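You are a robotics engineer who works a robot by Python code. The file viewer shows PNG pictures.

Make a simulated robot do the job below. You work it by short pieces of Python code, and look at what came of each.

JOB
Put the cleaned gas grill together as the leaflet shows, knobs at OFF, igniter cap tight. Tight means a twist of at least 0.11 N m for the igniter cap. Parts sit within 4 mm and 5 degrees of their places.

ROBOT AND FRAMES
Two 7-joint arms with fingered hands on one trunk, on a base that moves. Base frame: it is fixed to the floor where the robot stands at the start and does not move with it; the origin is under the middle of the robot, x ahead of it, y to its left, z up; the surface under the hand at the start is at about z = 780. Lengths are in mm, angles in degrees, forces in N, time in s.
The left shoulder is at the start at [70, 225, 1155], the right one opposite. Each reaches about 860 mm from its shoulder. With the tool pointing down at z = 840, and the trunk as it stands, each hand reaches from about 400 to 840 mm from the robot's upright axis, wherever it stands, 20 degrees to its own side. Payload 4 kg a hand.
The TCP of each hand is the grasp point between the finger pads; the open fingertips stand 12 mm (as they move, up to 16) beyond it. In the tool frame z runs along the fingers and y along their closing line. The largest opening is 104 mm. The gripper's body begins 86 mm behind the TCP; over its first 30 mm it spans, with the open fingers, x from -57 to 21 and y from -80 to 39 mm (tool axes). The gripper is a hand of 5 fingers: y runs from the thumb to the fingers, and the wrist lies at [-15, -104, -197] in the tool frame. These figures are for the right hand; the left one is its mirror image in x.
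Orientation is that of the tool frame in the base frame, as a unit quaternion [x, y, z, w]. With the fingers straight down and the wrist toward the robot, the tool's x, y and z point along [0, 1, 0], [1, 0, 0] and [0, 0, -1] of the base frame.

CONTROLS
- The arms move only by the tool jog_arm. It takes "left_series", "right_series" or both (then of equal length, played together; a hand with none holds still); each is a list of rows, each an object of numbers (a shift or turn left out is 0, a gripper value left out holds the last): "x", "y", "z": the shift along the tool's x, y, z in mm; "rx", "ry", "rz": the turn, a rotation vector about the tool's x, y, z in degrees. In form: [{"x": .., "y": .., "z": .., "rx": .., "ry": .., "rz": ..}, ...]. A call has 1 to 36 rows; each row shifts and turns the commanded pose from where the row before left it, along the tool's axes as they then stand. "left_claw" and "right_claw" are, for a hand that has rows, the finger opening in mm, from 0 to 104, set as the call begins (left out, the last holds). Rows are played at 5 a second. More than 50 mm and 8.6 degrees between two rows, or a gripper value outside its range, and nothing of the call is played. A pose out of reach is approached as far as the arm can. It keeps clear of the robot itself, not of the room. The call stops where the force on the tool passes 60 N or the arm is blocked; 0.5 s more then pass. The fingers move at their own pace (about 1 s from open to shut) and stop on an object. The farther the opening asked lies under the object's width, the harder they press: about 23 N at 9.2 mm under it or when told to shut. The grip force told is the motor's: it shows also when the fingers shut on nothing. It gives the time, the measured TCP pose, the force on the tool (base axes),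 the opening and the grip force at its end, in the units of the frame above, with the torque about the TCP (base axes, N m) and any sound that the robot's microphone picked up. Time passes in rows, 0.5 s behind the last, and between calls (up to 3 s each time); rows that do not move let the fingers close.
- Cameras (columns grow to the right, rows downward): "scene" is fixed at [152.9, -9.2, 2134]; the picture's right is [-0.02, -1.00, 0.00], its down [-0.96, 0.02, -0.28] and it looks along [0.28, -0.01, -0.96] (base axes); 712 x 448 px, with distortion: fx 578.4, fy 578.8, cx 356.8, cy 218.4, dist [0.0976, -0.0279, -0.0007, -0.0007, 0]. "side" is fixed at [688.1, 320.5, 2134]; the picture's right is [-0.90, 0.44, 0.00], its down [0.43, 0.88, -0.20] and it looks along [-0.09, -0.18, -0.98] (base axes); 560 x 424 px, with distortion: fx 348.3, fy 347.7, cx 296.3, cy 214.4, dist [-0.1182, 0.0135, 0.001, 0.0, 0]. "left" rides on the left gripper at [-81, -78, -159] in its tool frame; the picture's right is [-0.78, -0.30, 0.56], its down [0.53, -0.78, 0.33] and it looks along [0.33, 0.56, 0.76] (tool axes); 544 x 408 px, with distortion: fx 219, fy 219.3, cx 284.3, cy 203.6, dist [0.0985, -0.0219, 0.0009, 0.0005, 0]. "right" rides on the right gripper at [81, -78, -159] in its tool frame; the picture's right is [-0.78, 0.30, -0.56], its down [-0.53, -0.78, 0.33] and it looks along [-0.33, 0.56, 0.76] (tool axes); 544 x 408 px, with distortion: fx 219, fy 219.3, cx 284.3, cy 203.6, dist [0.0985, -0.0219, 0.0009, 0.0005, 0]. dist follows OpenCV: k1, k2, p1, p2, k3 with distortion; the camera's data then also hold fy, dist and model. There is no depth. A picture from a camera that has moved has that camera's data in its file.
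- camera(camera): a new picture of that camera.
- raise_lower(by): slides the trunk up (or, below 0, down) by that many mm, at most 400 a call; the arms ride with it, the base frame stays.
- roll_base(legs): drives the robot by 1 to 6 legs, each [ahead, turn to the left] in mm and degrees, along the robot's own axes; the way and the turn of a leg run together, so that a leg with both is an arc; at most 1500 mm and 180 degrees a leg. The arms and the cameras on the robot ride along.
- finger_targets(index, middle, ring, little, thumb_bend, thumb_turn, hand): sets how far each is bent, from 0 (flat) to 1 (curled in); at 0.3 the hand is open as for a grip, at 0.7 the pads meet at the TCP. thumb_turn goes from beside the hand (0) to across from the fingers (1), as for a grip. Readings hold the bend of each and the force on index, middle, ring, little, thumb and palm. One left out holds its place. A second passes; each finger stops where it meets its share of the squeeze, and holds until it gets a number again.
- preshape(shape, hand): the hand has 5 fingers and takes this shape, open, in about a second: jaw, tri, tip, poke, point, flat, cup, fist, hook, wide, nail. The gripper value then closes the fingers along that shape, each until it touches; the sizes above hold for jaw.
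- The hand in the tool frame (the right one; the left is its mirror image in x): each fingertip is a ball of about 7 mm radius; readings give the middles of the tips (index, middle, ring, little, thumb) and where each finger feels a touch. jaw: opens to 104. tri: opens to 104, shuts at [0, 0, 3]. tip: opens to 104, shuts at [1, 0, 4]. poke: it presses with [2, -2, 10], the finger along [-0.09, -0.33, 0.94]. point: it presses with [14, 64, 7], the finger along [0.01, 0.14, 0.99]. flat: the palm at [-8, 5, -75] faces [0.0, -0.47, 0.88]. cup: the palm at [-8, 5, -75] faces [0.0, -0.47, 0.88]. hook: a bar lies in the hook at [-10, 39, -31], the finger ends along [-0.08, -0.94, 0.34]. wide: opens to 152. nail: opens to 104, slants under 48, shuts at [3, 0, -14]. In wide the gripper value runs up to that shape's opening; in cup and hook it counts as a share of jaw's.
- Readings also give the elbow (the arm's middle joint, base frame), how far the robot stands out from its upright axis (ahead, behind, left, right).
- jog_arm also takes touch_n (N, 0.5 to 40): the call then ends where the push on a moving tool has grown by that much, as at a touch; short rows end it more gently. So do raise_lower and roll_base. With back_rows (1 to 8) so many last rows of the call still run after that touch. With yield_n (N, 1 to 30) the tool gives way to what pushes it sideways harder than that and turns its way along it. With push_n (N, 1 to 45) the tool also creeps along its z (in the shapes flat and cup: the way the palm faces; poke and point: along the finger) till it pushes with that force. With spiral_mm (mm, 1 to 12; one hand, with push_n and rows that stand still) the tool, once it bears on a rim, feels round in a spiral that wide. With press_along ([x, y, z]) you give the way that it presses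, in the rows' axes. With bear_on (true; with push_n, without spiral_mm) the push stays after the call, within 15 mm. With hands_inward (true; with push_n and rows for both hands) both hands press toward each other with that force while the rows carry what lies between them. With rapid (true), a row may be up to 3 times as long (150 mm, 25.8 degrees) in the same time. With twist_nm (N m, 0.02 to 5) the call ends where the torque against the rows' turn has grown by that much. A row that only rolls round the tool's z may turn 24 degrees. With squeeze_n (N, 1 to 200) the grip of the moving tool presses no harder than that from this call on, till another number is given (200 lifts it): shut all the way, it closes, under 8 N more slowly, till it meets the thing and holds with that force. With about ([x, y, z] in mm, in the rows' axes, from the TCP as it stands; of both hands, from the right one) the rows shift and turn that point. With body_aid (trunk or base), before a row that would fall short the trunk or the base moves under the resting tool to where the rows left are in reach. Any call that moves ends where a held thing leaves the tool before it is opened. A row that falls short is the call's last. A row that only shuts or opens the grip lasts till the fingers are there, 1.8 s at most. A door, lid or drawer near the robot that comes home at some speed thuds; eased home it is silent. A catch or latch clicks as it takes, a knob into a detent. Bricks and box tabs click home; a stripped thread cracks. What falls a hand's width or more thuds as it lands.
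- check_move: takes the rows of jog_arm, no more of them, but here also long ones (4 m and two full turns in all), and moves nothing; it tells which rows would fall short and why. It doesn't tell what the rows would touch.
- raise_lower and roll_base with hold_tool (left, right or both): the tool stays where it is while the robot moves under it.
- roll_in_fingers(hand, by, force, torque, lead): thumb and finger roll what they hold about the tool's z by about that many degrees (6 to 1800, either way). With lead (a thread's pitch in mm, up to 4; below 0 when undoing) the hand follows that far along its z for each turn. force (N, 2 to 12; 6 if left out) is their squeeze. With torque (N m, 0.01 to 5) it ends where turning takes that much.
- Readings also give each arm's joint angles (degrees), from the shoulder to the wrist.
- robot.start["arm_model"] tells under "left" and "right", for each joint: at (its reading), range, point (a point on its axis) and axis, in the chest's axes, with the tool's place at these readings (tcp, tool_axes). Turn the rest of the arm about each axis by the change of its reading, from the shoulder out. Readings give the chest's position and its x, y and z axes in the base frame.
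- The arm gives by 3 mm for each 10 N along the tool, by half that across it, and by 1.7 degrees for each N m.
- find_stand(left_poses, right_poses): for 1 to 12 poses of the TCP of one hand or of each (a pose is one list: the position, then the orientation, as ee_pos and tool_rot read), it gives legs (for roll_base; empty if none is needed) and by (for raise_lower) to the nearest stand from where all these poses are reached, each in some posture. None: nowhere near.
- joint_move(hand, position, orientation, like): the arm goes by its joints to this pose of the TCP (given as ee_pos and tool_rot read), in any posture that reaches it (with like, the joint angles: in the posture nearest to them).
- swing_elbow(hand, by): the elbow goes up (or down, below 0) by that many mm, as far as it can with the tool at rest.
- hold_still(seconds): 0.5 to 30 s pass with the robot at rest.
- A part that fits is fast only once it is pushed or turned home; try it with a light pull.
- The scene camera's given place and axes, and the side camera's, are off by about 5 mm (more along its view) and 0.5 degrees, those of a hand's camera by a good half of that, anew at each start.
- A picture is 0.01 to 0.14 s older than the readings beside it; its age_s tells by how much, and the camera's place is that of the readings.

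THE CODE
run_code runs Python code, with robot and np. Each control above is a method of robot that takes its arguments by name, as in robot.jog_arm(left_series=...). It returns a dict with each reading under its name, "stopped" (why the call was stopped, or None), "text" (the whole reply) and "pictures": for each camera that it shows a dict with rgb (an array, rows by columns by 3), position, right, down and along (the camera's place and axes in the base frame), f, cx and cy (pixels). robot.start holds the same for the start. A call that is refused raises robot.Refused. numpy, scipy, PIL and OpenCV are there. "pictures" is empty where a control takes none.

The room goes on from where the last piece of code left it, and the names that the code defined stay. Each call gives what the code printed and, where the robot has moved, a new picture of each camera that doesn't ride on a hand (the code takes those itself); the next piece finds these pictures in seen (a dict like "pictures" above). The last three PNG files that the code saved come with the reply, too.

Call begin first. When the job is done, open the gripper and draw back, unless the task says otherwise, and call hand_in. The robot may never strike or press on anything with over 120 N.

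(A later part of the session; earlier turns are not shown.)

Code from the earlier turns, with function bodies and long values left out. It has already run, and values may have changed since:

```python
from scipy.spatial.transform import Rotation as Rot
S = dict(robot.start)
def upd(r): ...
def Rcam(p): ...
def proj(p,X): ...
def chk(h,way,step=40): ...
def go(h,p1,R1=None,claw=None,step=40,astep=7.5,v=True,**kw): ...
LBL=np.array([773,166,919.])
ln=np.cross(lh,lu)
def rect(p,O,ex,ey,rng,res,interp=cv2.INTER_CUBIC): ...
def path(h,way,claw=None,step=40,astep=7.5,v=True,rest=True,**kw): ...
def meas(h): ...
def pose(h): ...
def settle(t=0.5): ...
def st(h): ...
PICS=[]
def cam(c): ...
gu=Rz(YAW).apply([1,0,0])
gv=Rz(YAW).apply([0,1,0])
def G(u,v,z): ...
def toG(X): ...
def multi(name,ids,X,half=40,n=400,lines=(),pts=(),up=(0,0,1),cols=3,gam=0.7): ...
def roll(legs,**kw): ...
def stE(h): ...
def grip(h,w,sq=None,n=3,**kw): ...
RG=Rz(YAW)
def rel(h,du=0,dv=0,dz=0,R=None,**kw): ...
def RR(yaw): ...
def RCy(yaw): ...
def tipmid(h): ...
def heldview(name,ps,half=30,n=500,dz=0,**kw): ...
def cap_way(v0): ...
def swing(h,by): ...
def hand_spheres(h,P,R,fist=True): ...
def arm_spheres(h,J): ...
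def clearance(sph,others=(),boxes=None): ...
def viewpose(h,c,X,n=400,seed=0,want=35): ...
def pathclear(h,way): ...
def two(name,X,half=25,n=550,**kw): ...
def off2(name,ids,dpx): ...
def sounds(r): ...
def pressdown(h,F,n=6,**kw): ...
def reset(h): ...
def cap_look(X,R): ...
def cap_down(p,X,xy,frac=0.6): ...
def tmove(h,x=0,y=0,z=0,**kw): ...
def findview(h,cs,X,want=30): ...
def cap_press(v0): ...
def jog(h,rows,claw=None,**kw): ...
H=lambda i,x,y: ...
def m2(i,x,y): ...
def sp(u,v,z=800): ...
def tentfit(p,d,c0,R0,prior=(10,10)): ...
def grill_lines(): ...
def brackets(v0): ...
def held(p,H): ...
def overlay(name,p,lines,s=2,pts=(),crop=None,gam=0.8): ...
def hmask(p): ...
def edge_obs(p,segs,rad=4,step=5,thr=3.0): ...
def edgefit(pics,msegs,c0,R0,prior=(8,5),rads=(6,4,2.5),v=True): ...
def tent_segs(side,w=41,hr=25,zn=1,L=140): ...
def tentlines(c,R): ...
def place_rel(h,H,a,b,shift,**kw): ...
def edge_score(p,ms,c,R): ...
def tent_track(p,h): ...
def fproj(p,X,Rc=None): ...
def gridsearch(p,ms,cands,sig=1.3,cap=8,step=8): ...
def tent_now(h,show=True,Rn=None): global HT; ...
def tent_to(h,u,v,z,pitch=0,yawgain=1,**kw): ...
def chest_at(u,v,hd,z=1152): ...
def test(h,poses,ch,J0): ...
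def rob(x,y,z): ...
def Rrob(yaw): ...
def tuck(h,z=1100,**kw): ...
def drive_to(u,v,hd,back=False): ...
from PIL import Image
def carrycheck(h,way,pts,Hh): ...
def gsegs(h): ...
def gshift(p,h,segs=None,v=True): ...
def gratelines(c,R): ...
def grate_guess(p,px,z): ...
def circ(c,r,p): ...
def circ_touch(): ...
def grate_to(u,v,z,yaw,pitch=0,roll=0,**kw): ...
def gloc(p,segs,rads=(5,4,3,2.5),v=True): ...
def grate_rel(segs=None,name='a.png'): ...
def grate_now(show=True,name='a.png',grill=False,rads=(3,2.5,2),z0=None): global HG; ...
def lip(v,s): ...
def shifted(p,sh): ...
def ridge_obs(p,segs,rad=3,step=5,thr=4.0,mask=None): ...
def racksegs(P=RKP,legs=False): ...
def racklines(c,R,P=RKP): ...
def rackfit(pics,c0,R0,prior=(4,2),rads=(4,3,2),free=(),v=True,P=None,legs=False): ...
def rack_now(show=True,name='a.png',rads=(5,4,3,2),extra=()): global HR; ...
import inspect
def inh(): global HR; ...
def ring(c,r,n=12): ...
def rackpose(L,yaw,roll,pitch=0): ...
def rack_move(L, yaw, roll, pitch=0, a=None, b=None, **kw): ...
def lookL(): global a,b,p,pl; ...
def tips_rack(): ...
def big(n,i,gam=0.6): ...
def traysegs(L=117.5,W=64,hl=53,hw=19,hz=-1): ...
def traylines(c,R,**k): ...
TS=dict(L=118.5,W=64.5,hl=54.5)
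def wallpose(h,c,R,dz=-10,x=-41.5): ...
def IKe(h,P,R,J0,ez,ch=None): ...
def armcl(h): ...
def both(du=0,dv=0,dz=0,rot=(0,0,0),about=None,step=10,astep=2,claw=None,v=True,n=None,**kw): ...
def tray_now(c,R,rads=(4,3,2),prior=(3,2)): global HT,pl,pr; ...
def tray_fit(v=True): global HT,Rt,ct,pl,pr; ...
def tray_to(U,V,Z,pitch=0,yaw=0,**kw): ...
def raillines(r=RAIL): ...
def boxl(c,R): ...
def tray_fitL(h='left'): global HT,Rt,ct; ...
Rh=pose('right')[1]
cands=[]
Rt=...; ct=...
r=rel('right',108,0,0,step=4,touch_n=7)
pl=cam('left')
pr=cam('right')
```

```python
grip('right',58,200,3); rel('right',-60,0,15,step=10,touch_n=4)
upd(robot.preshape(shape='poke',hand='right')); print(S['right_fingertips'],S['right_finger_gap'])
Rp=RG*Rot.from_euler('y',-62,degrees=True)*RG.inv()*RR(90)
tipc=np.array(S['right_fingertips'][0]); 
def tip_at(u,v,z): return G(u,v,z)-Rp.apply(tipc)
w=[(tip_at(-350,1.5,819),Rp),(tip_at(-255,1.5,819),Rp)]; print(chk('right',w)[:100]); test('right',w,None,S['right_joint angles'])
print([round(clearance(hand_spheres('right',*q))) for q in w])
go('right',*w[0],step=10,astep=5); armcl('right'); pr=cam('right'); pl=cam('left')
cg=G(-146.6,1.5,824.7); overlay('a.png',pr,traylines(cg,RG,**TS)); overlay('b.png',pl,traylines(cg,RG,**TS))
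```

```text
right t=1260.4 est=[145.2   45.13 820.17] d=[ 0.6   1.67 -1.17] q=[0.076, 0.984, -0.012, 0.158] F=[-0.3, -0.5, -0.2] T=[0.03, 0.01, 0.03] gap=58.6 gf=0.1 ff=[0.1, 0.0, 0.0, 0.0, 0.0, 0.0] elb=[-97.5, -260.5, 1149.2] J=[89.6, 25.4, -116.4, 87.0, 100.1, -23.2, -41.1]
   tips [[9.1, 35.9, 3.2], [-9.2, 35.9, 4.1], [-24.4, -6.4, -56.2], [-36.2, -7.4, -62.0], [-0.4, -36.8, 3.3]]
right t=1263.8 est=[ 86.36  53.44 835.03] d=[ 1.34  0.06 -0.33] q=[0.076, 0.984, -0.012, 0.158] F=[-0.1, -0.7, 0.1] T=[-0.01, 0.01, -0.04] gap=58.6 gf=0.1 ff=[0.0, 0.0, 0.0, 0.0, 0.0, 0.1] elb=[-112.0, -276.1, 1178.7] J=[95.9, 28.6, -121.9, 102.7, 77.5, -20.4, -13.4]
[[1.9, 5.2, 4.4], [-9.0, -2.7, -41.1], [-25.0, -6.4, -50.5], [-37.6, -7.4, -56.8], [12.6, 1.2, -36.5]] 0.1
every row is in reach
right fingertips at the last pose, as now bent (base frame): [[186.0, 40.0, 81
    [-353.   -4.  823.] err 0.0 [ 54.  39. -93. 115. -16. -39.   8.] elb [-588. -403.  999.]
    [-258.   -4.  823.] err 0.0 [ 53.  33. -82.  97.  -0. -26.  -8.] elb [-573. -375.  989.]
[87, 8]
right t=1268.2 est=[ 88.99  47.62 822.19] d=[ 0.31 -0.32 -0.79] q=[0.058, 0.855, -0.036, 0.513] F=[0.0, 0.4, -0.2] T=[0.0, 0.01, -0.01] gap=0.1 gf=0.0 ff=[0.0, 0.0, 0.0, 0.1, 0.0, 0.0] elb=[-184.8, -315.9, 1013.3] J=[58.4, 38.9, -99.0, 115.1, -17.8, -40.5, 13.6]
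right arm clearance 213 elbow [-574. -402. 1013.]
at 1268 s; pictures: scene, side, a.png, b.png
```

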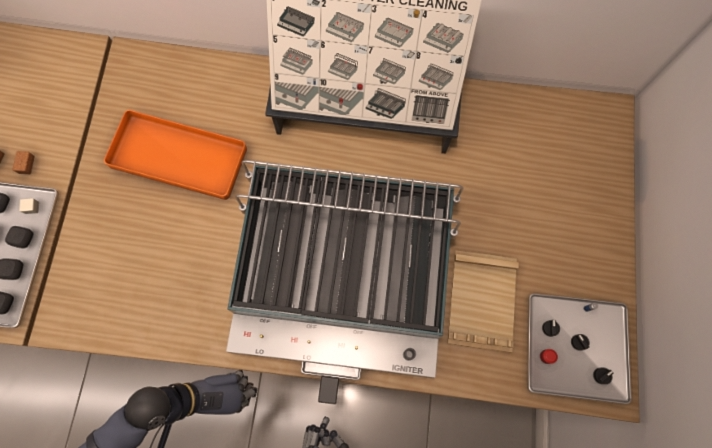

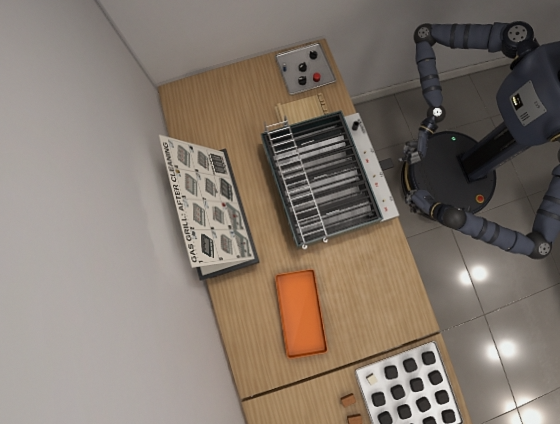

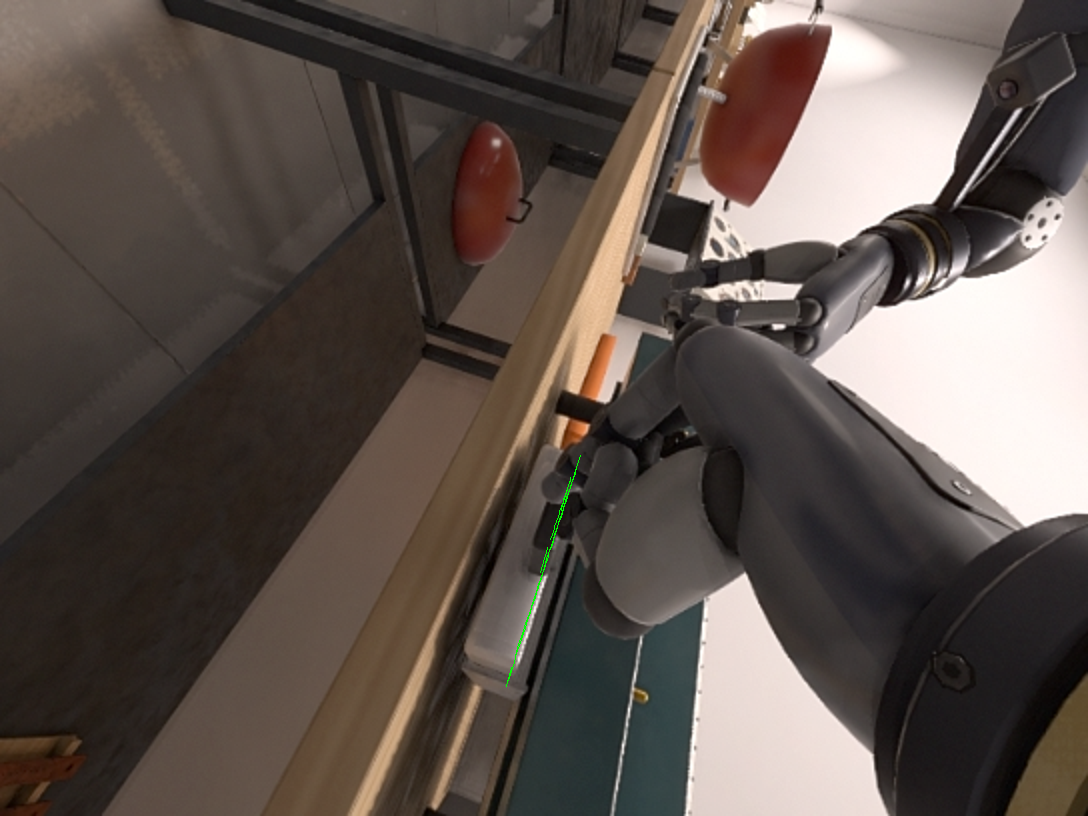

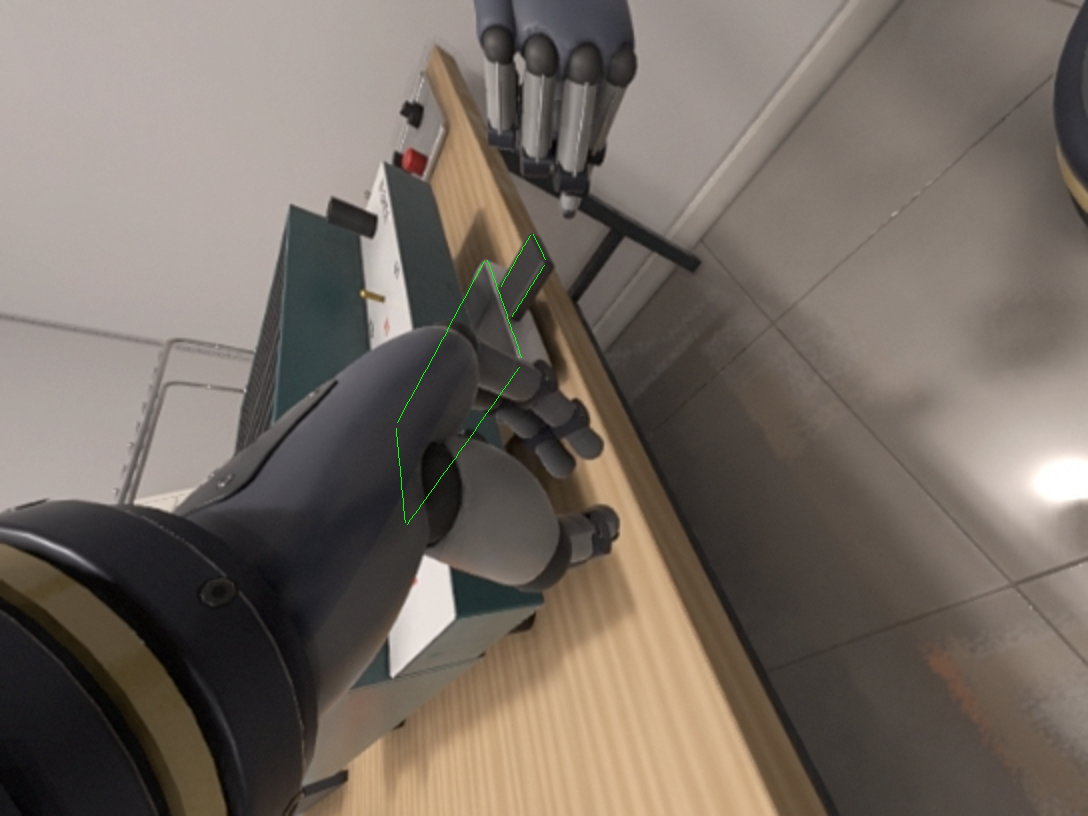

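```python
r=go('right',tip_at(-275,1.5,818.7),Rp,step=4,touch_n=8); print(sounds(r),S['right_touch'])
if not r['stopped']:
    r=go('right',tip_at(-251,1.5,818.7),Rp,step=1.5,touch_n=8); print(sounds(r),S['right_touch'])
P,R=pose('right'); print('tip',toG(P+R.apply(S['right_fingertips'][0])))
pl=cam('left'); pr=cam('right'); big('a.png',pl['id']); big('b.png',pr['id'])
```

```text
right t=1273.0 est=[162.88  37.84 822.46] d=[-0.28  0.56  0.04] q=[0.057, 0.856, -0.035, 0.513] F=[-0.4, -1.3, 0.0] T=[0.0, 0.02, 0.02] gap=0.1 gf=0.0 ff=[0.1, 0.0, 0.0, 0.1, 0.1, 0.1] elb=[-162.4, -300.3, 1026.5] J=[62.8, 35.0, -97.1, 101.8, -12.1, -30.0, 13.0]
[] [[8.0, 18.8, 3.7], [-8.3, 19.3, 3.5], None, None, [-0.9, -21.3, 2.7]]
STOPPED stopped in row 14 (right hand): the force on the tool changed by as much as was asked; the commanded pose now lies on the row's line, as far along as the tool got
right t=1276.9 est=[177.15  35.65 822.45] d=[0.05 0.55 0.65] q=[0.057, 0.856, -0.034, 0.513] F=[-4.3, -0.7, 0.6] T=[0.02, 0.03, 0.03] gap=0.1 gf=0.0 ff=[4.2, 0.0, 0.0, 0.0, 0.0, 0.0] elb=[-157.6, -296.5, 1029.1] J=[63.7, 34.1, -96.9, 99.0, -10.7, -28.0, 12.6]
   err [ 9.67 -1.48 -0.01]
["stopped in row 14 (right hand): the force on the tool changed by as much as was asked; the commanded pose now lies on the row's line, as far along as the tool got"] [[-2.8, 3.4, 10.1], None, None, None, None]
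tip [-262.16   -2.67  819.32]
at 1277 s; pictures: scene, side, a.png, b.png
```

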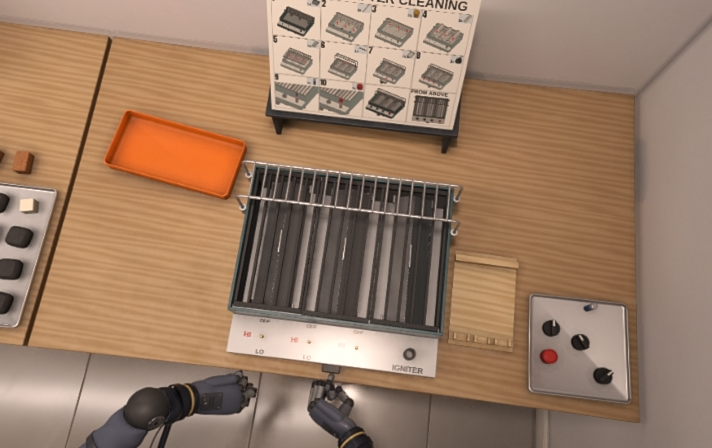

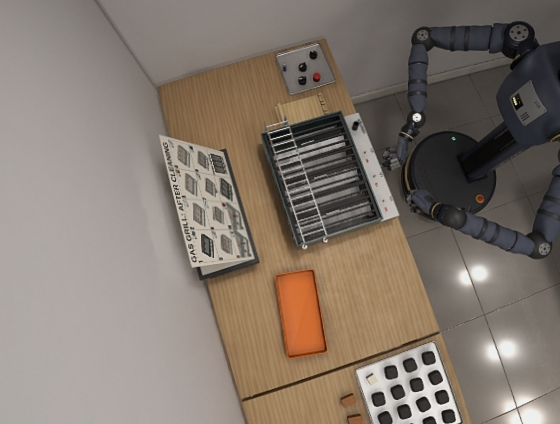

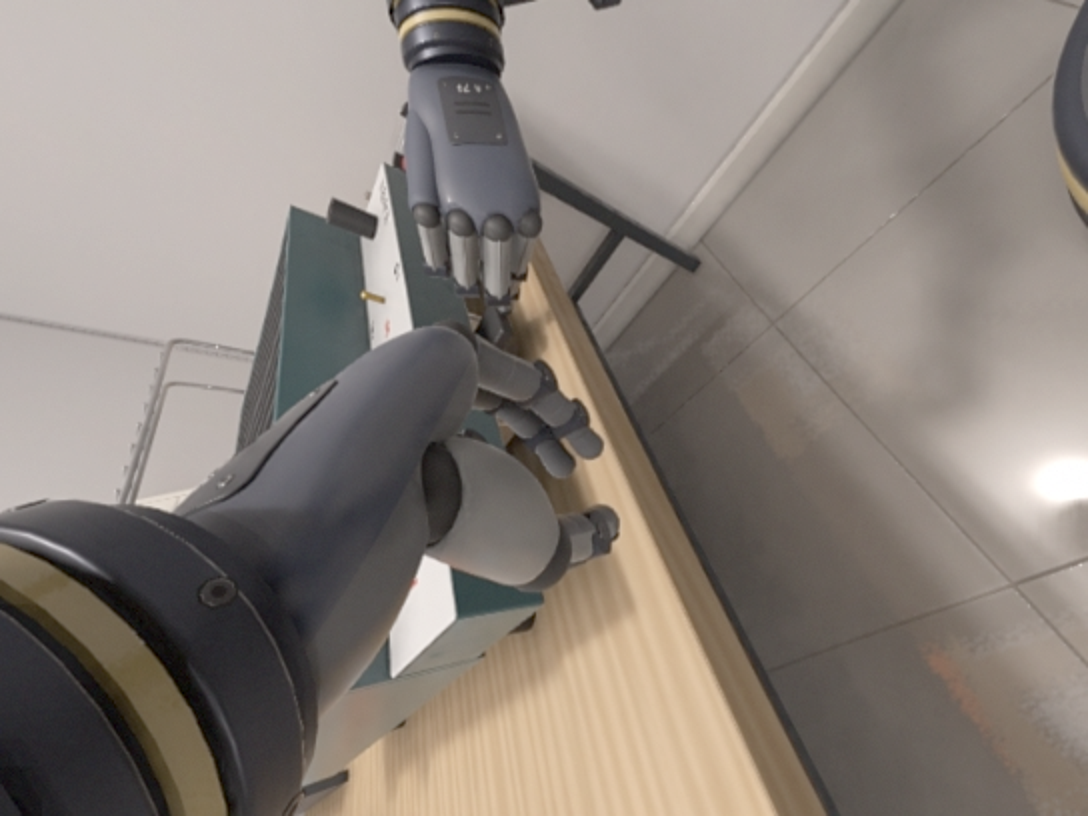

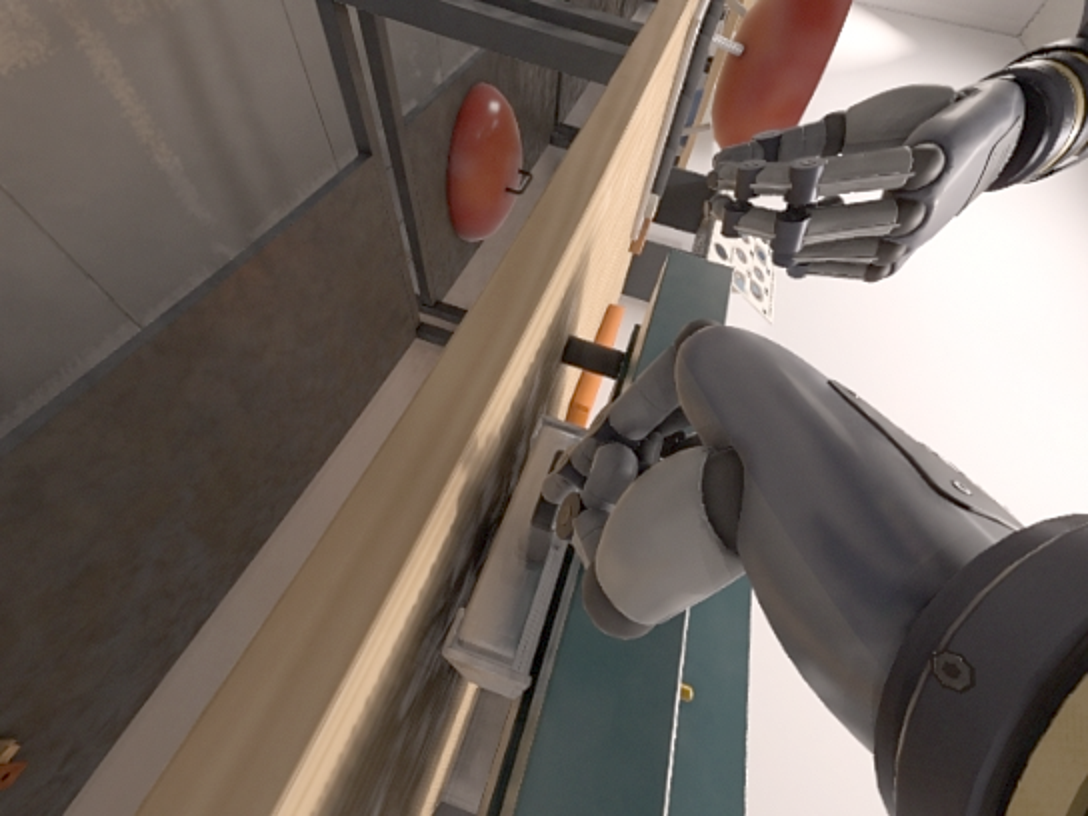

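```python
d=Rp.inv().apply(gu); r=jog('right',[{'z':0}]*8,push_n=12,press_along=[float(x) for x in d]); st('right'); print(sounds(r),S['right_touch'])
P,R=meas('right'); print('tip',toG(P+R.apply(S['right_fingertips'][0])))
reset('right'); rel('right',-70,0,0,step=10); rel('right',0,-40,0,step=15); pr=cam('right')
multi('a.png',[pr['id']],G(-200,0,812),100,n=1000,gam=0.55)
```

```text
right t=1279.0 est=[179.89  39.18 822.63] d=[-3.39  0.42  1.17] q=[0.055, 0.856, -0.032, 0.513] F=[-12.2, 1.5, 2.2] T=[0.02, 0.0, 0.02] gap=0.1 gf=0.0 ff=[12.6, 0.1, 0.1, 0.1, 0.1, 0.1] elb=[-155.7, -296.1, 1026.8] J=[63.8, 33.7, -96.9, 98.5, -10.4, -27.3, 12.6]
[] [[-2.5, 1.1, 9.7], None, None, None, None]
tip [-263.72    0.17  820.41]
right t=1281.3 est=[111.67  47.02 823.27] d=[ 0.93 -1.52  0.53] q=[0.06, 0.856, -0.034, 0.513] F=[-0.3, 0.6, 0.5] T=[-0.02, 0.02, -0.02] gap=0.1 gf=0.1 ff=[0.0, 0.0, 0.1, 0.0, 0.1, 0.0] elb=[-181.1, -310.7, 1010.6] J=[58.5, 37.8, -96.2, 111.2, -14.4, -37.2, 11.2]
right t=1283.0 est=[107.12   6.53 823.2 ] d=[ 1.48 -1.33 -0.1 ] q=[0.06, 0.856, -0.034, 0.513] F=[-0.1, 0.5, -0.2] T=[-0.03, 0.02, -0.02] gap=0.1 gf=0.0 ff=[0.0, 0.0, 0.0, 0.0, 0.0, 0.0] elb=[-203.0, -337.4, 1022.0] J=[58.8, 44.5, -96.5, 113.2, -16.7, -32.5, 13.3]
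at 1283 s; pictures: scene, side, a.png
```

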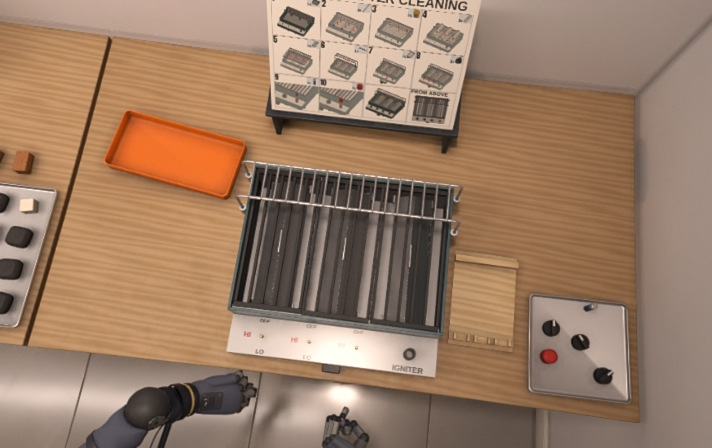

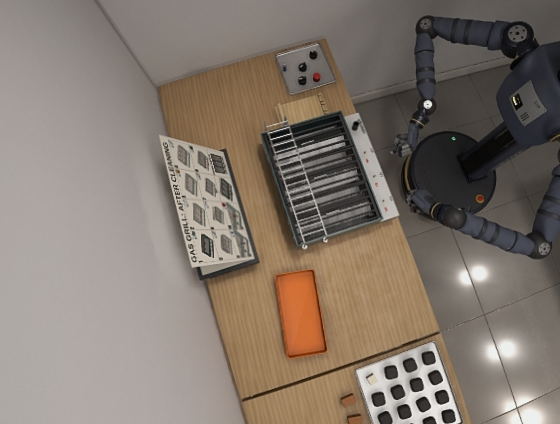

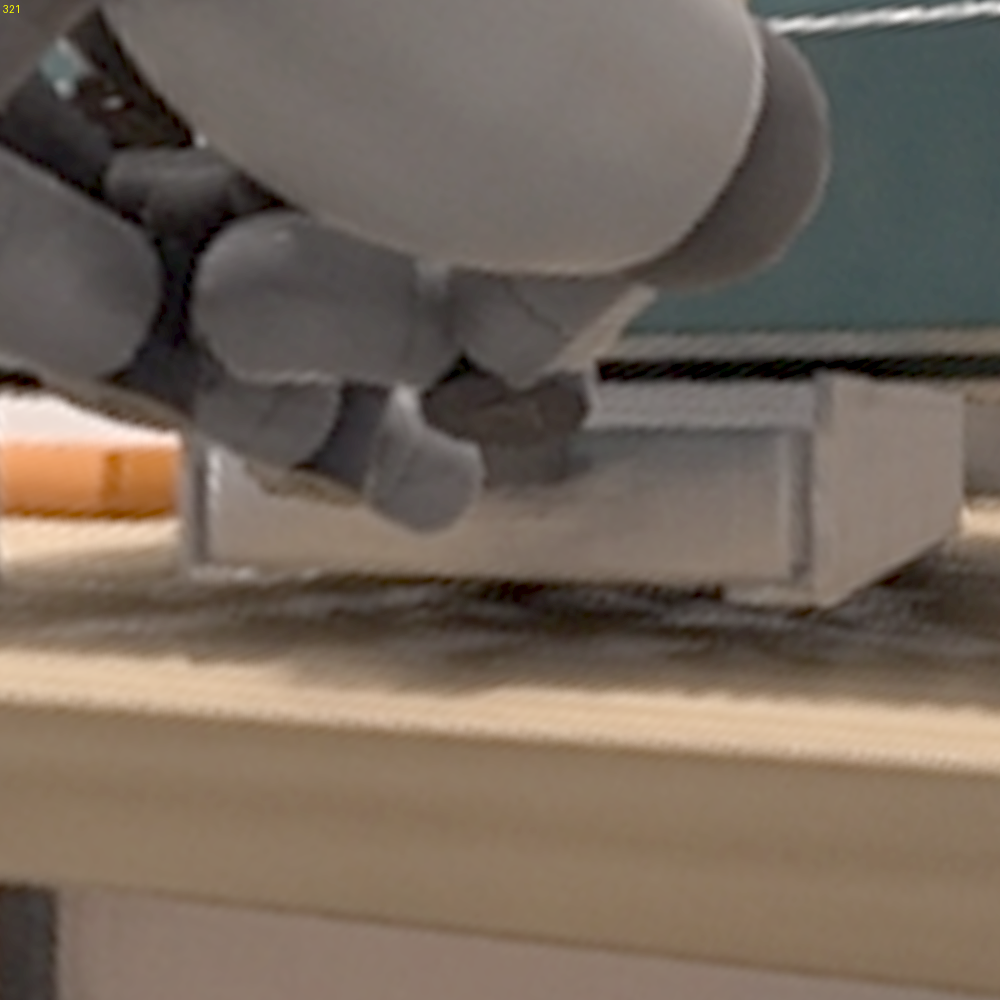

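```python
w=[(G(-380,-60,930),RCy(70) if False else RR(70)),(G(-360,-80,1060),RR(45))]
print(chk('right',w)[:100],pathclear('right',w)); path('right',w,step=25,astep=6); upd(robot.preshape(shape='tri',hand='right')); grip('right',50,200,2)
w=[(G(-330,260,1000),RR(-60)),(G(-380,330,1080),RR(-35))]; print(chk('left',w)[:100],pathclear('left',w)); path('left',w,step=25,astep=6)
stE('right'); stE('left')
roll([[185,0]]); stE('right'); stE('left')
# leaflet close-ups from earlier pictures
print([ (p_['id'],p_['cam']) for p_ in PICS[:40]])
```

```text
every row is in reach
right fingertips at the last pose, as now bent (base frame): [[72.0, -24.0, 10 74.46910454704377
right t=1287.2 est=[  71.64  -25.22 1061.01] d=[0.26 1.22 0.79] q=[0.448, 0.894, -0.001, 0.002] F=[-0.9, -0.5, -0.4] T=[-0.02, 0.02, -0.02] gap=0.1 gf=0.1 ff=[0.0, 0.0, 0.1, 0.0, 0.0, 0.0] elb=[-192.1, -341.6, 1258.7] J=[116.5, 45.1, -104.0, 111.3, 95.1, -53.6, 23.5]
right t=1290.4 est=[  71.64  -25.22 1061.01] d=[0.36 1.22 0.69] q=[0.448, 0.894, -0.001, 0.002] F=[-0.9, 0.4, 0.1] T=[-0.01, 0.0, 0.02] gap=49.7 gf=0.1 ff=[0.0, 0.0, 0.1, 0.1, 0.0, 0.1] elb=[-192.1, -341.6, 1258.7] J=[116.5, 45.1, -104.0, 111.3, 95.1, -53.6, 23.4]
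   tips [[8.7, 31.2, 3.5], [-9.3, 32.4, 3.8], [-25.6, -7.9, -56.0], [-35.9, -8.4, -61.9], [0.0, -33.1, 3.3]]
every row is in reach
left fingertips at the last pose, as now bent (base frame): [[115.0, 364.0, 10 25.947032436120878
left t=1293.8 est=[ 106.85  380.54 1079.28] d=[-1.15 -1.44 -0.68] q=[0.918, 0.397, 0.001, 0.001] F=[-0.2, -0.7, 0.2] T=[0.02, 0.0, 0.0] gap=19.7 gf=0.1 ff=[0.1, 0.0, 0.1, 0.0, 0.0, 0.1] elb=[-171.3, 645.6, 1140.7] J=[73.0, 73.5, -47.4, 111.2, 94.0, -79.1, 1.9]
   elbow G [-580.77 -430.44 1259.  ] out [572.0, 270.0, 611.0, 515.0]
   elbow G [-693.05  552.47 1140.7 ] out [572.0, 270.0, 611.0, 515.0]
base G [-687.48   15.3 ] heading G -0.07000000000000028 out [572.0, 270.0, 611.0, 515.0] chest [-239.8, 113.2, 1155.8]
   elbow G [-394.67 -434.91 1263.8 ] out [572.0, 270.0, 611.0, 515.0]
   elbow G [-509.72  552.66 1135.4 ] out [572.0, 270.0, 611.0, 515.0]
[(0, 'left'), (1, 'left'), (2, 'left'), (3, 'left'), (4, 'left'), (5, 'left'), (6, 'left'), (7, 'right'), (8, 'right'), (9, 'right'), (10, 'right'), (11, 'right'), (12, 'right'), (13, 'scene'), (14, 'side'), (15, 'right'), (16, 'scene'), (17, 'side'), (18, 'right'), (19, 'right'), (20, 'right'), (21, 'right'), (22, 'right'), (23, 'right'), (24, 'right'), (25, 'right'), (26, 'right'), (27, 'right'), (28, 'right'), (29, 'right'), (30, 'right'), (31, 'right'), (32, 'right'), (33, 'right'), (34, 'right'), (35, 'right'), (36, 'right'), (37, 'right'), (38, 'right'), (39, 'right')]
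at 1296 s; pictures: scene, side
```

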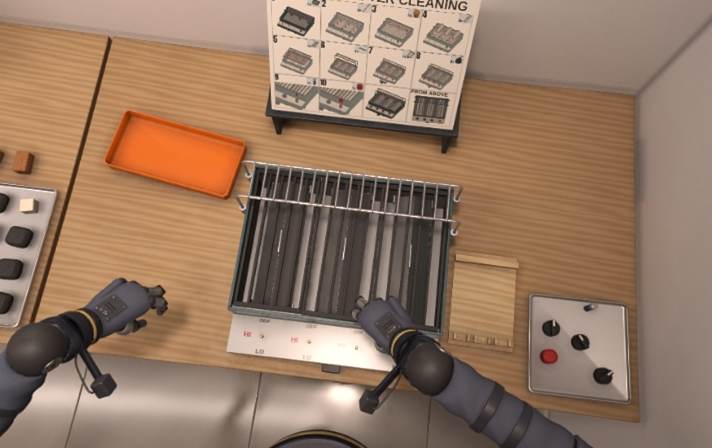

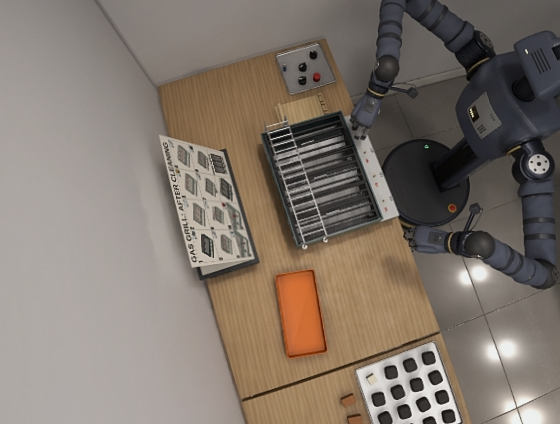

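```python
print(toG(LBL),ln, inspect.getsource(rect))
ex=-gv; ey=np.cross(ln,ex); ey=ey if ey[2]>0 else -ey; print(ey)
def bestpics(X,k=3):
    o=[]
    for p_ in PICS:
        if p_['cam'] not in('left','right'): continue
        Xc=(X-p_['position'])@Rcam(p_)
        if Xc[2]<=0 or Xc[0]**2+Xc[1]**2>2*Xc[2]**2: continue
        q=proj(p_,X)[0]
        if 40<q[0]<500 and 40<q[1]<370 and hmask(p_)[int(q[1]),int(q[0])]:
            d=np.linalg.norm(X-p_['position']); c=abs((X-p_['position'])@ln)/d; o.append((d/np.sqrt(c+1e-6),p_['id']))
    return [i for _,i in sorted(o)[:k]]
ims=[]
for x,y in ((370,160),(55,55),(165,55),(380,55)):
    X=LBL+ex*x+ey*y; b_=bestpics(X,2); print(x,y,b_)
    ims.append(np.hstack([rect(PICS[i],X,ex,ey,(-65,65,-60,60),0.27) for i in b_]))
Image.fromarray(np.vstack(ims[:2]).astype(np.uint8)).save('a.png'); Image.fromarray(np.vstack(ims[2:]).astype(np.uint8)).save('b.png')
```

```text
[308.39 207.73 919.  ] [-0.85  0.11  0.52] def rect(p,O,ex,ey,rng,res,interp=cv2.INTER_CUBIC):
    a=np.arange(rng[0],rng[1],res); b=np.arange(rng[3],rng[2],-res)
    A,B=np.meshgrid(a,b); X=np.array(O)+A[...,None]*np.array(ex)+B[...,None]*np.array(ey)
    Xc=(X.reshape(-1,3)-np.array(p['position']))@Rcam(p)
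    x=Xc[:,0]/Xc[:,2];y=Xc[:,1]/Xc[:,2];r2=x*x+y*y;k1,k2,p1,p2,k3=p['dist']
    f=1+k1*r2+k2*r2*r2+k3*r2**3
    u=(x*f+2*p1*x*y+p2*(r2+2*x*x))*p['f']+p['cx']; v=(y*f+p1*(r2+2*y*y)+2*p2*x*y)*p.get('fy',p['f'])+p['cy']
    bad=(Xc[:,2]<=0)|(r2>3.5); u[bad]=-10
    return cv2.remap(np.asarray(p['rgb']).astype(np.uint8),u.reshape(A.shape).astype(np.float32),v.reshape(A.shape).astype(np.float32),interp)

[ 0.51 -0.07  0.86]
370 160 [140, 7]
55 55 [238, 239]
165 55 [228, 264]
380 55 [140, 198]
at 1296 s; pictures: a.png, b.png
```

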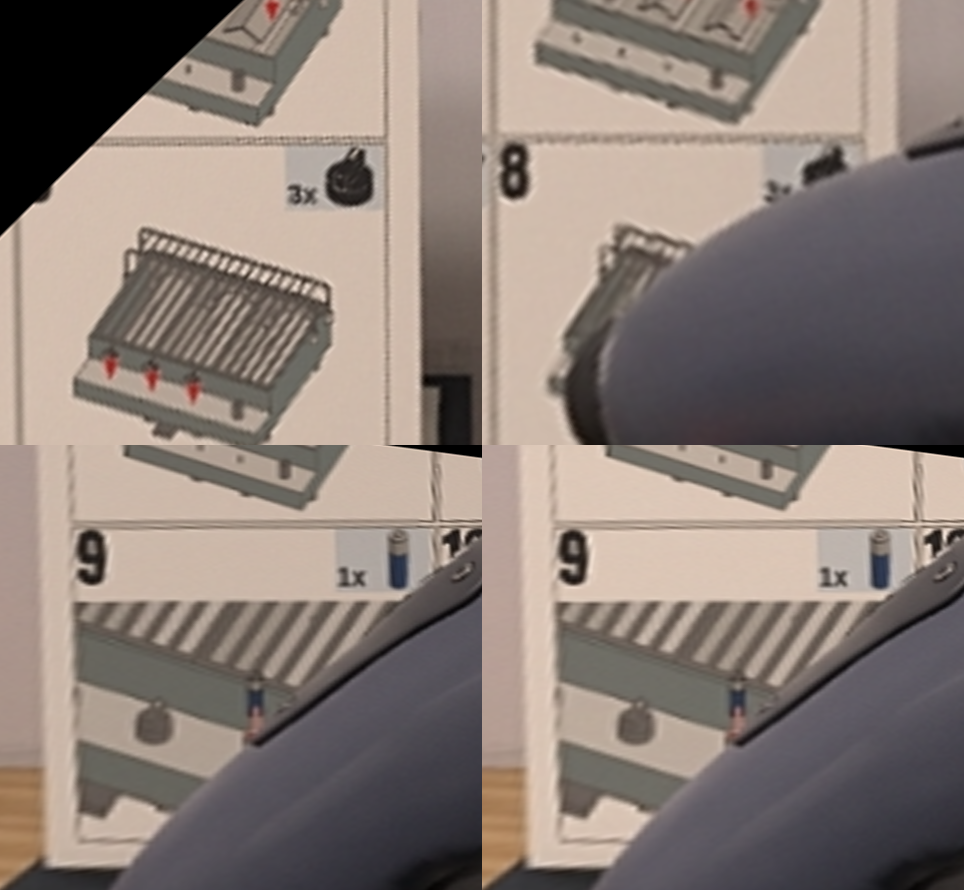

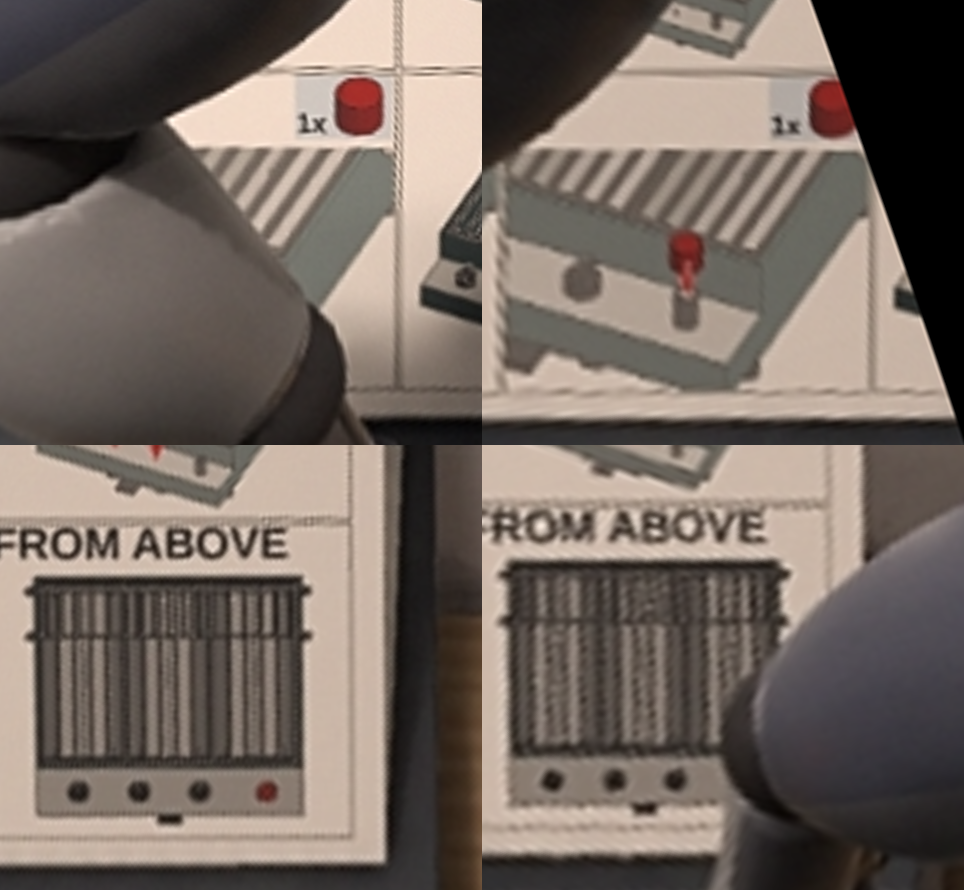

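```python
STEM=[G(-198,149.7,909.4),G(-198,51.1,909.4),G(-198,-48.4,909.4)]; TUBE=G(-199,-150,935)
ids=[]
for P,R in [(G(-205,-110,985),RR(45)),(G(-215,-10,950),RR(45)),(G(-215,90,950),RR(45)),(G(-215,190,950),RR(60))]:
    w=[(P,R)]; c=pathclear('right',w); t=chk('right',w)[:30]; print(c,t)
    go('right',P,R,step=25,astep=5,v=False); settle(); ids.append(cam('right')['id'])
print(ids); stE('right')
multi('a.png',ids[1:2]+ids[2:3],STEM[2]-[0,0,6],20,n=400); multi('b.png',ids[2:4],STEM[1]-[0,0,6],20,n=400); big('c.png',ids[2])
```

```text
41.97151821212529 every row is in reach
right fi
18.097150859548996 every row is in reach
right fi
17.57980706634693 every row is in reach
right fi
17.714442381360236 every row is in reach
right fi
[322, 323, 324, 325]
   elbow G [-295.13 -208.71 1209.2 ] out [544.0, 270.0, 611.0, 308.0]
at 1307 s; pictures: scene, side, a.png, b.png, c.png
```

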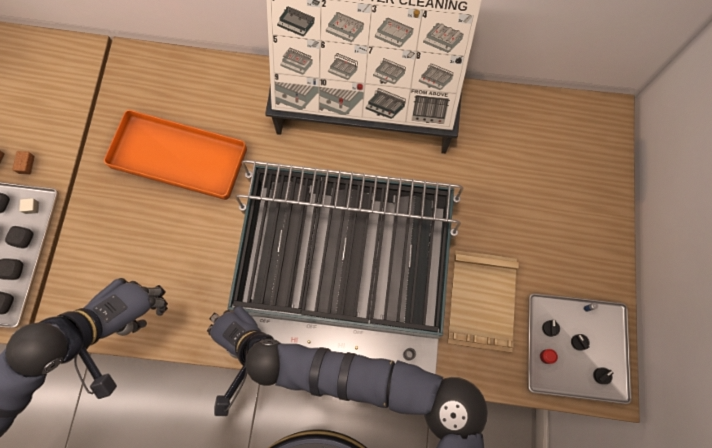

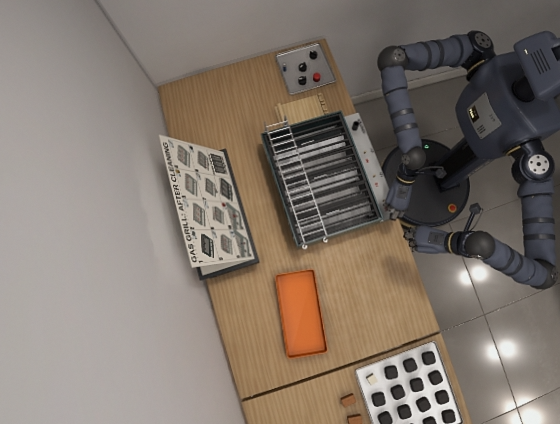

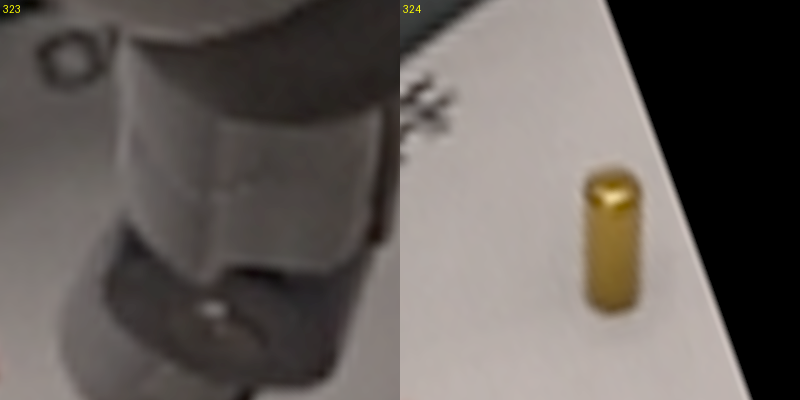

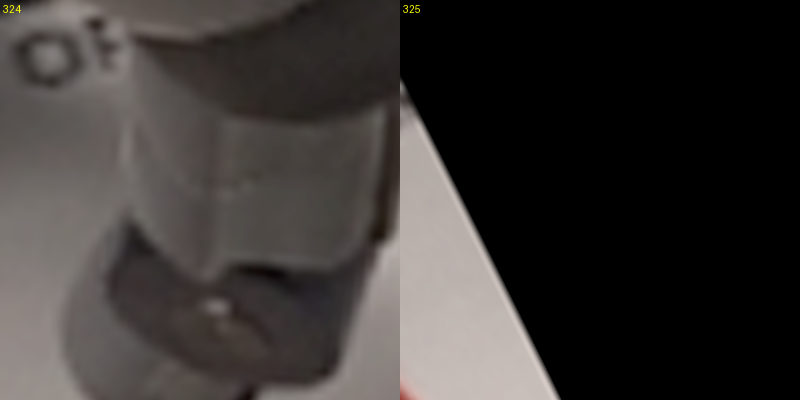

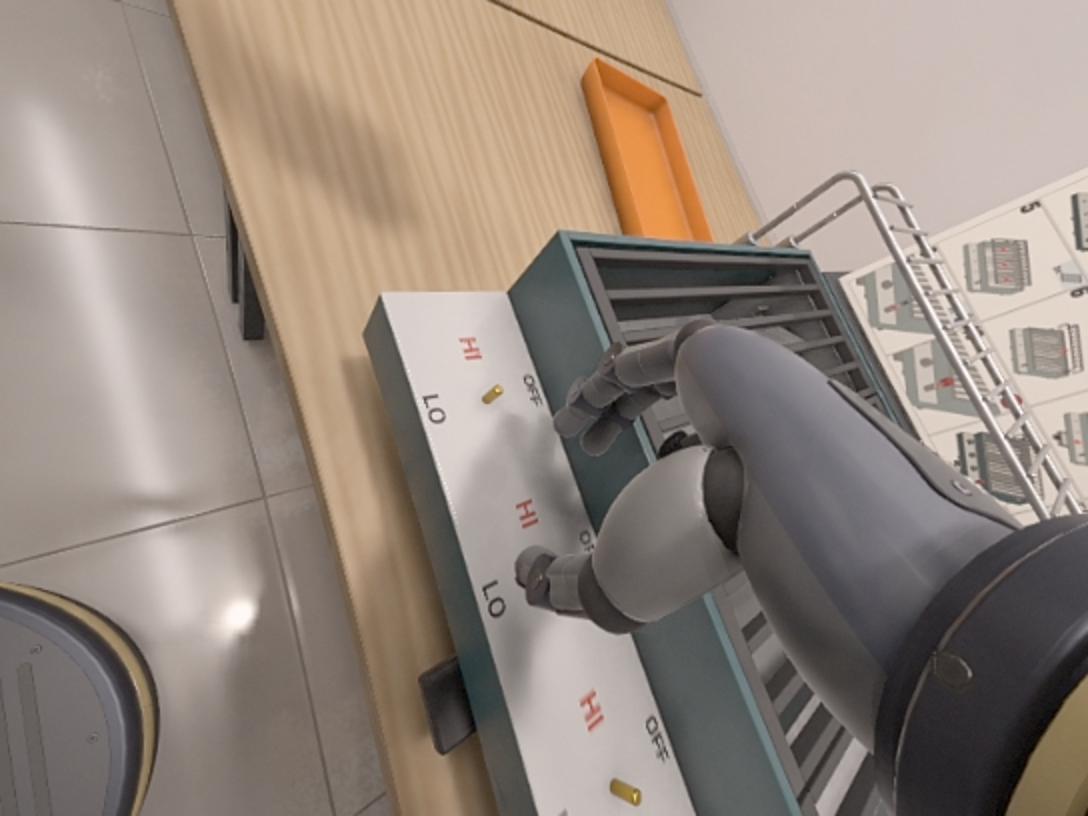

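```python
for k,n in zip(range(3),'abc'):
    b_=bestpics(STEM[k],6); print(k,b_)
ims=[]
for k in range(3):
    multi('t.png',bestpics(STEM[k],6),STEM[k]-[0,0,8],15,n=220,cols=6,pts=[STEM[k]]); ims.append(np.array(Image.open('t.png')))
Image.fromarray(np.vstack(ims)).save('a.png')
b_=bestpics(TUBE,9); print(b_); multi('b.png',b_,TUBE-[0,0,15],40,n=400,cols=3,pts=[TUBE])
```

```text
0 [325, 324, 323, 316, 322, 307]
1 [323, 273, 274, 322, 5, 293]
2 [322, 320, 272, 273, 321, 317]
[322, 272, 306, 308, 310, 311, 313, 304, 302]
at 1307 s; pictures: t.png, a.png, b.png
```

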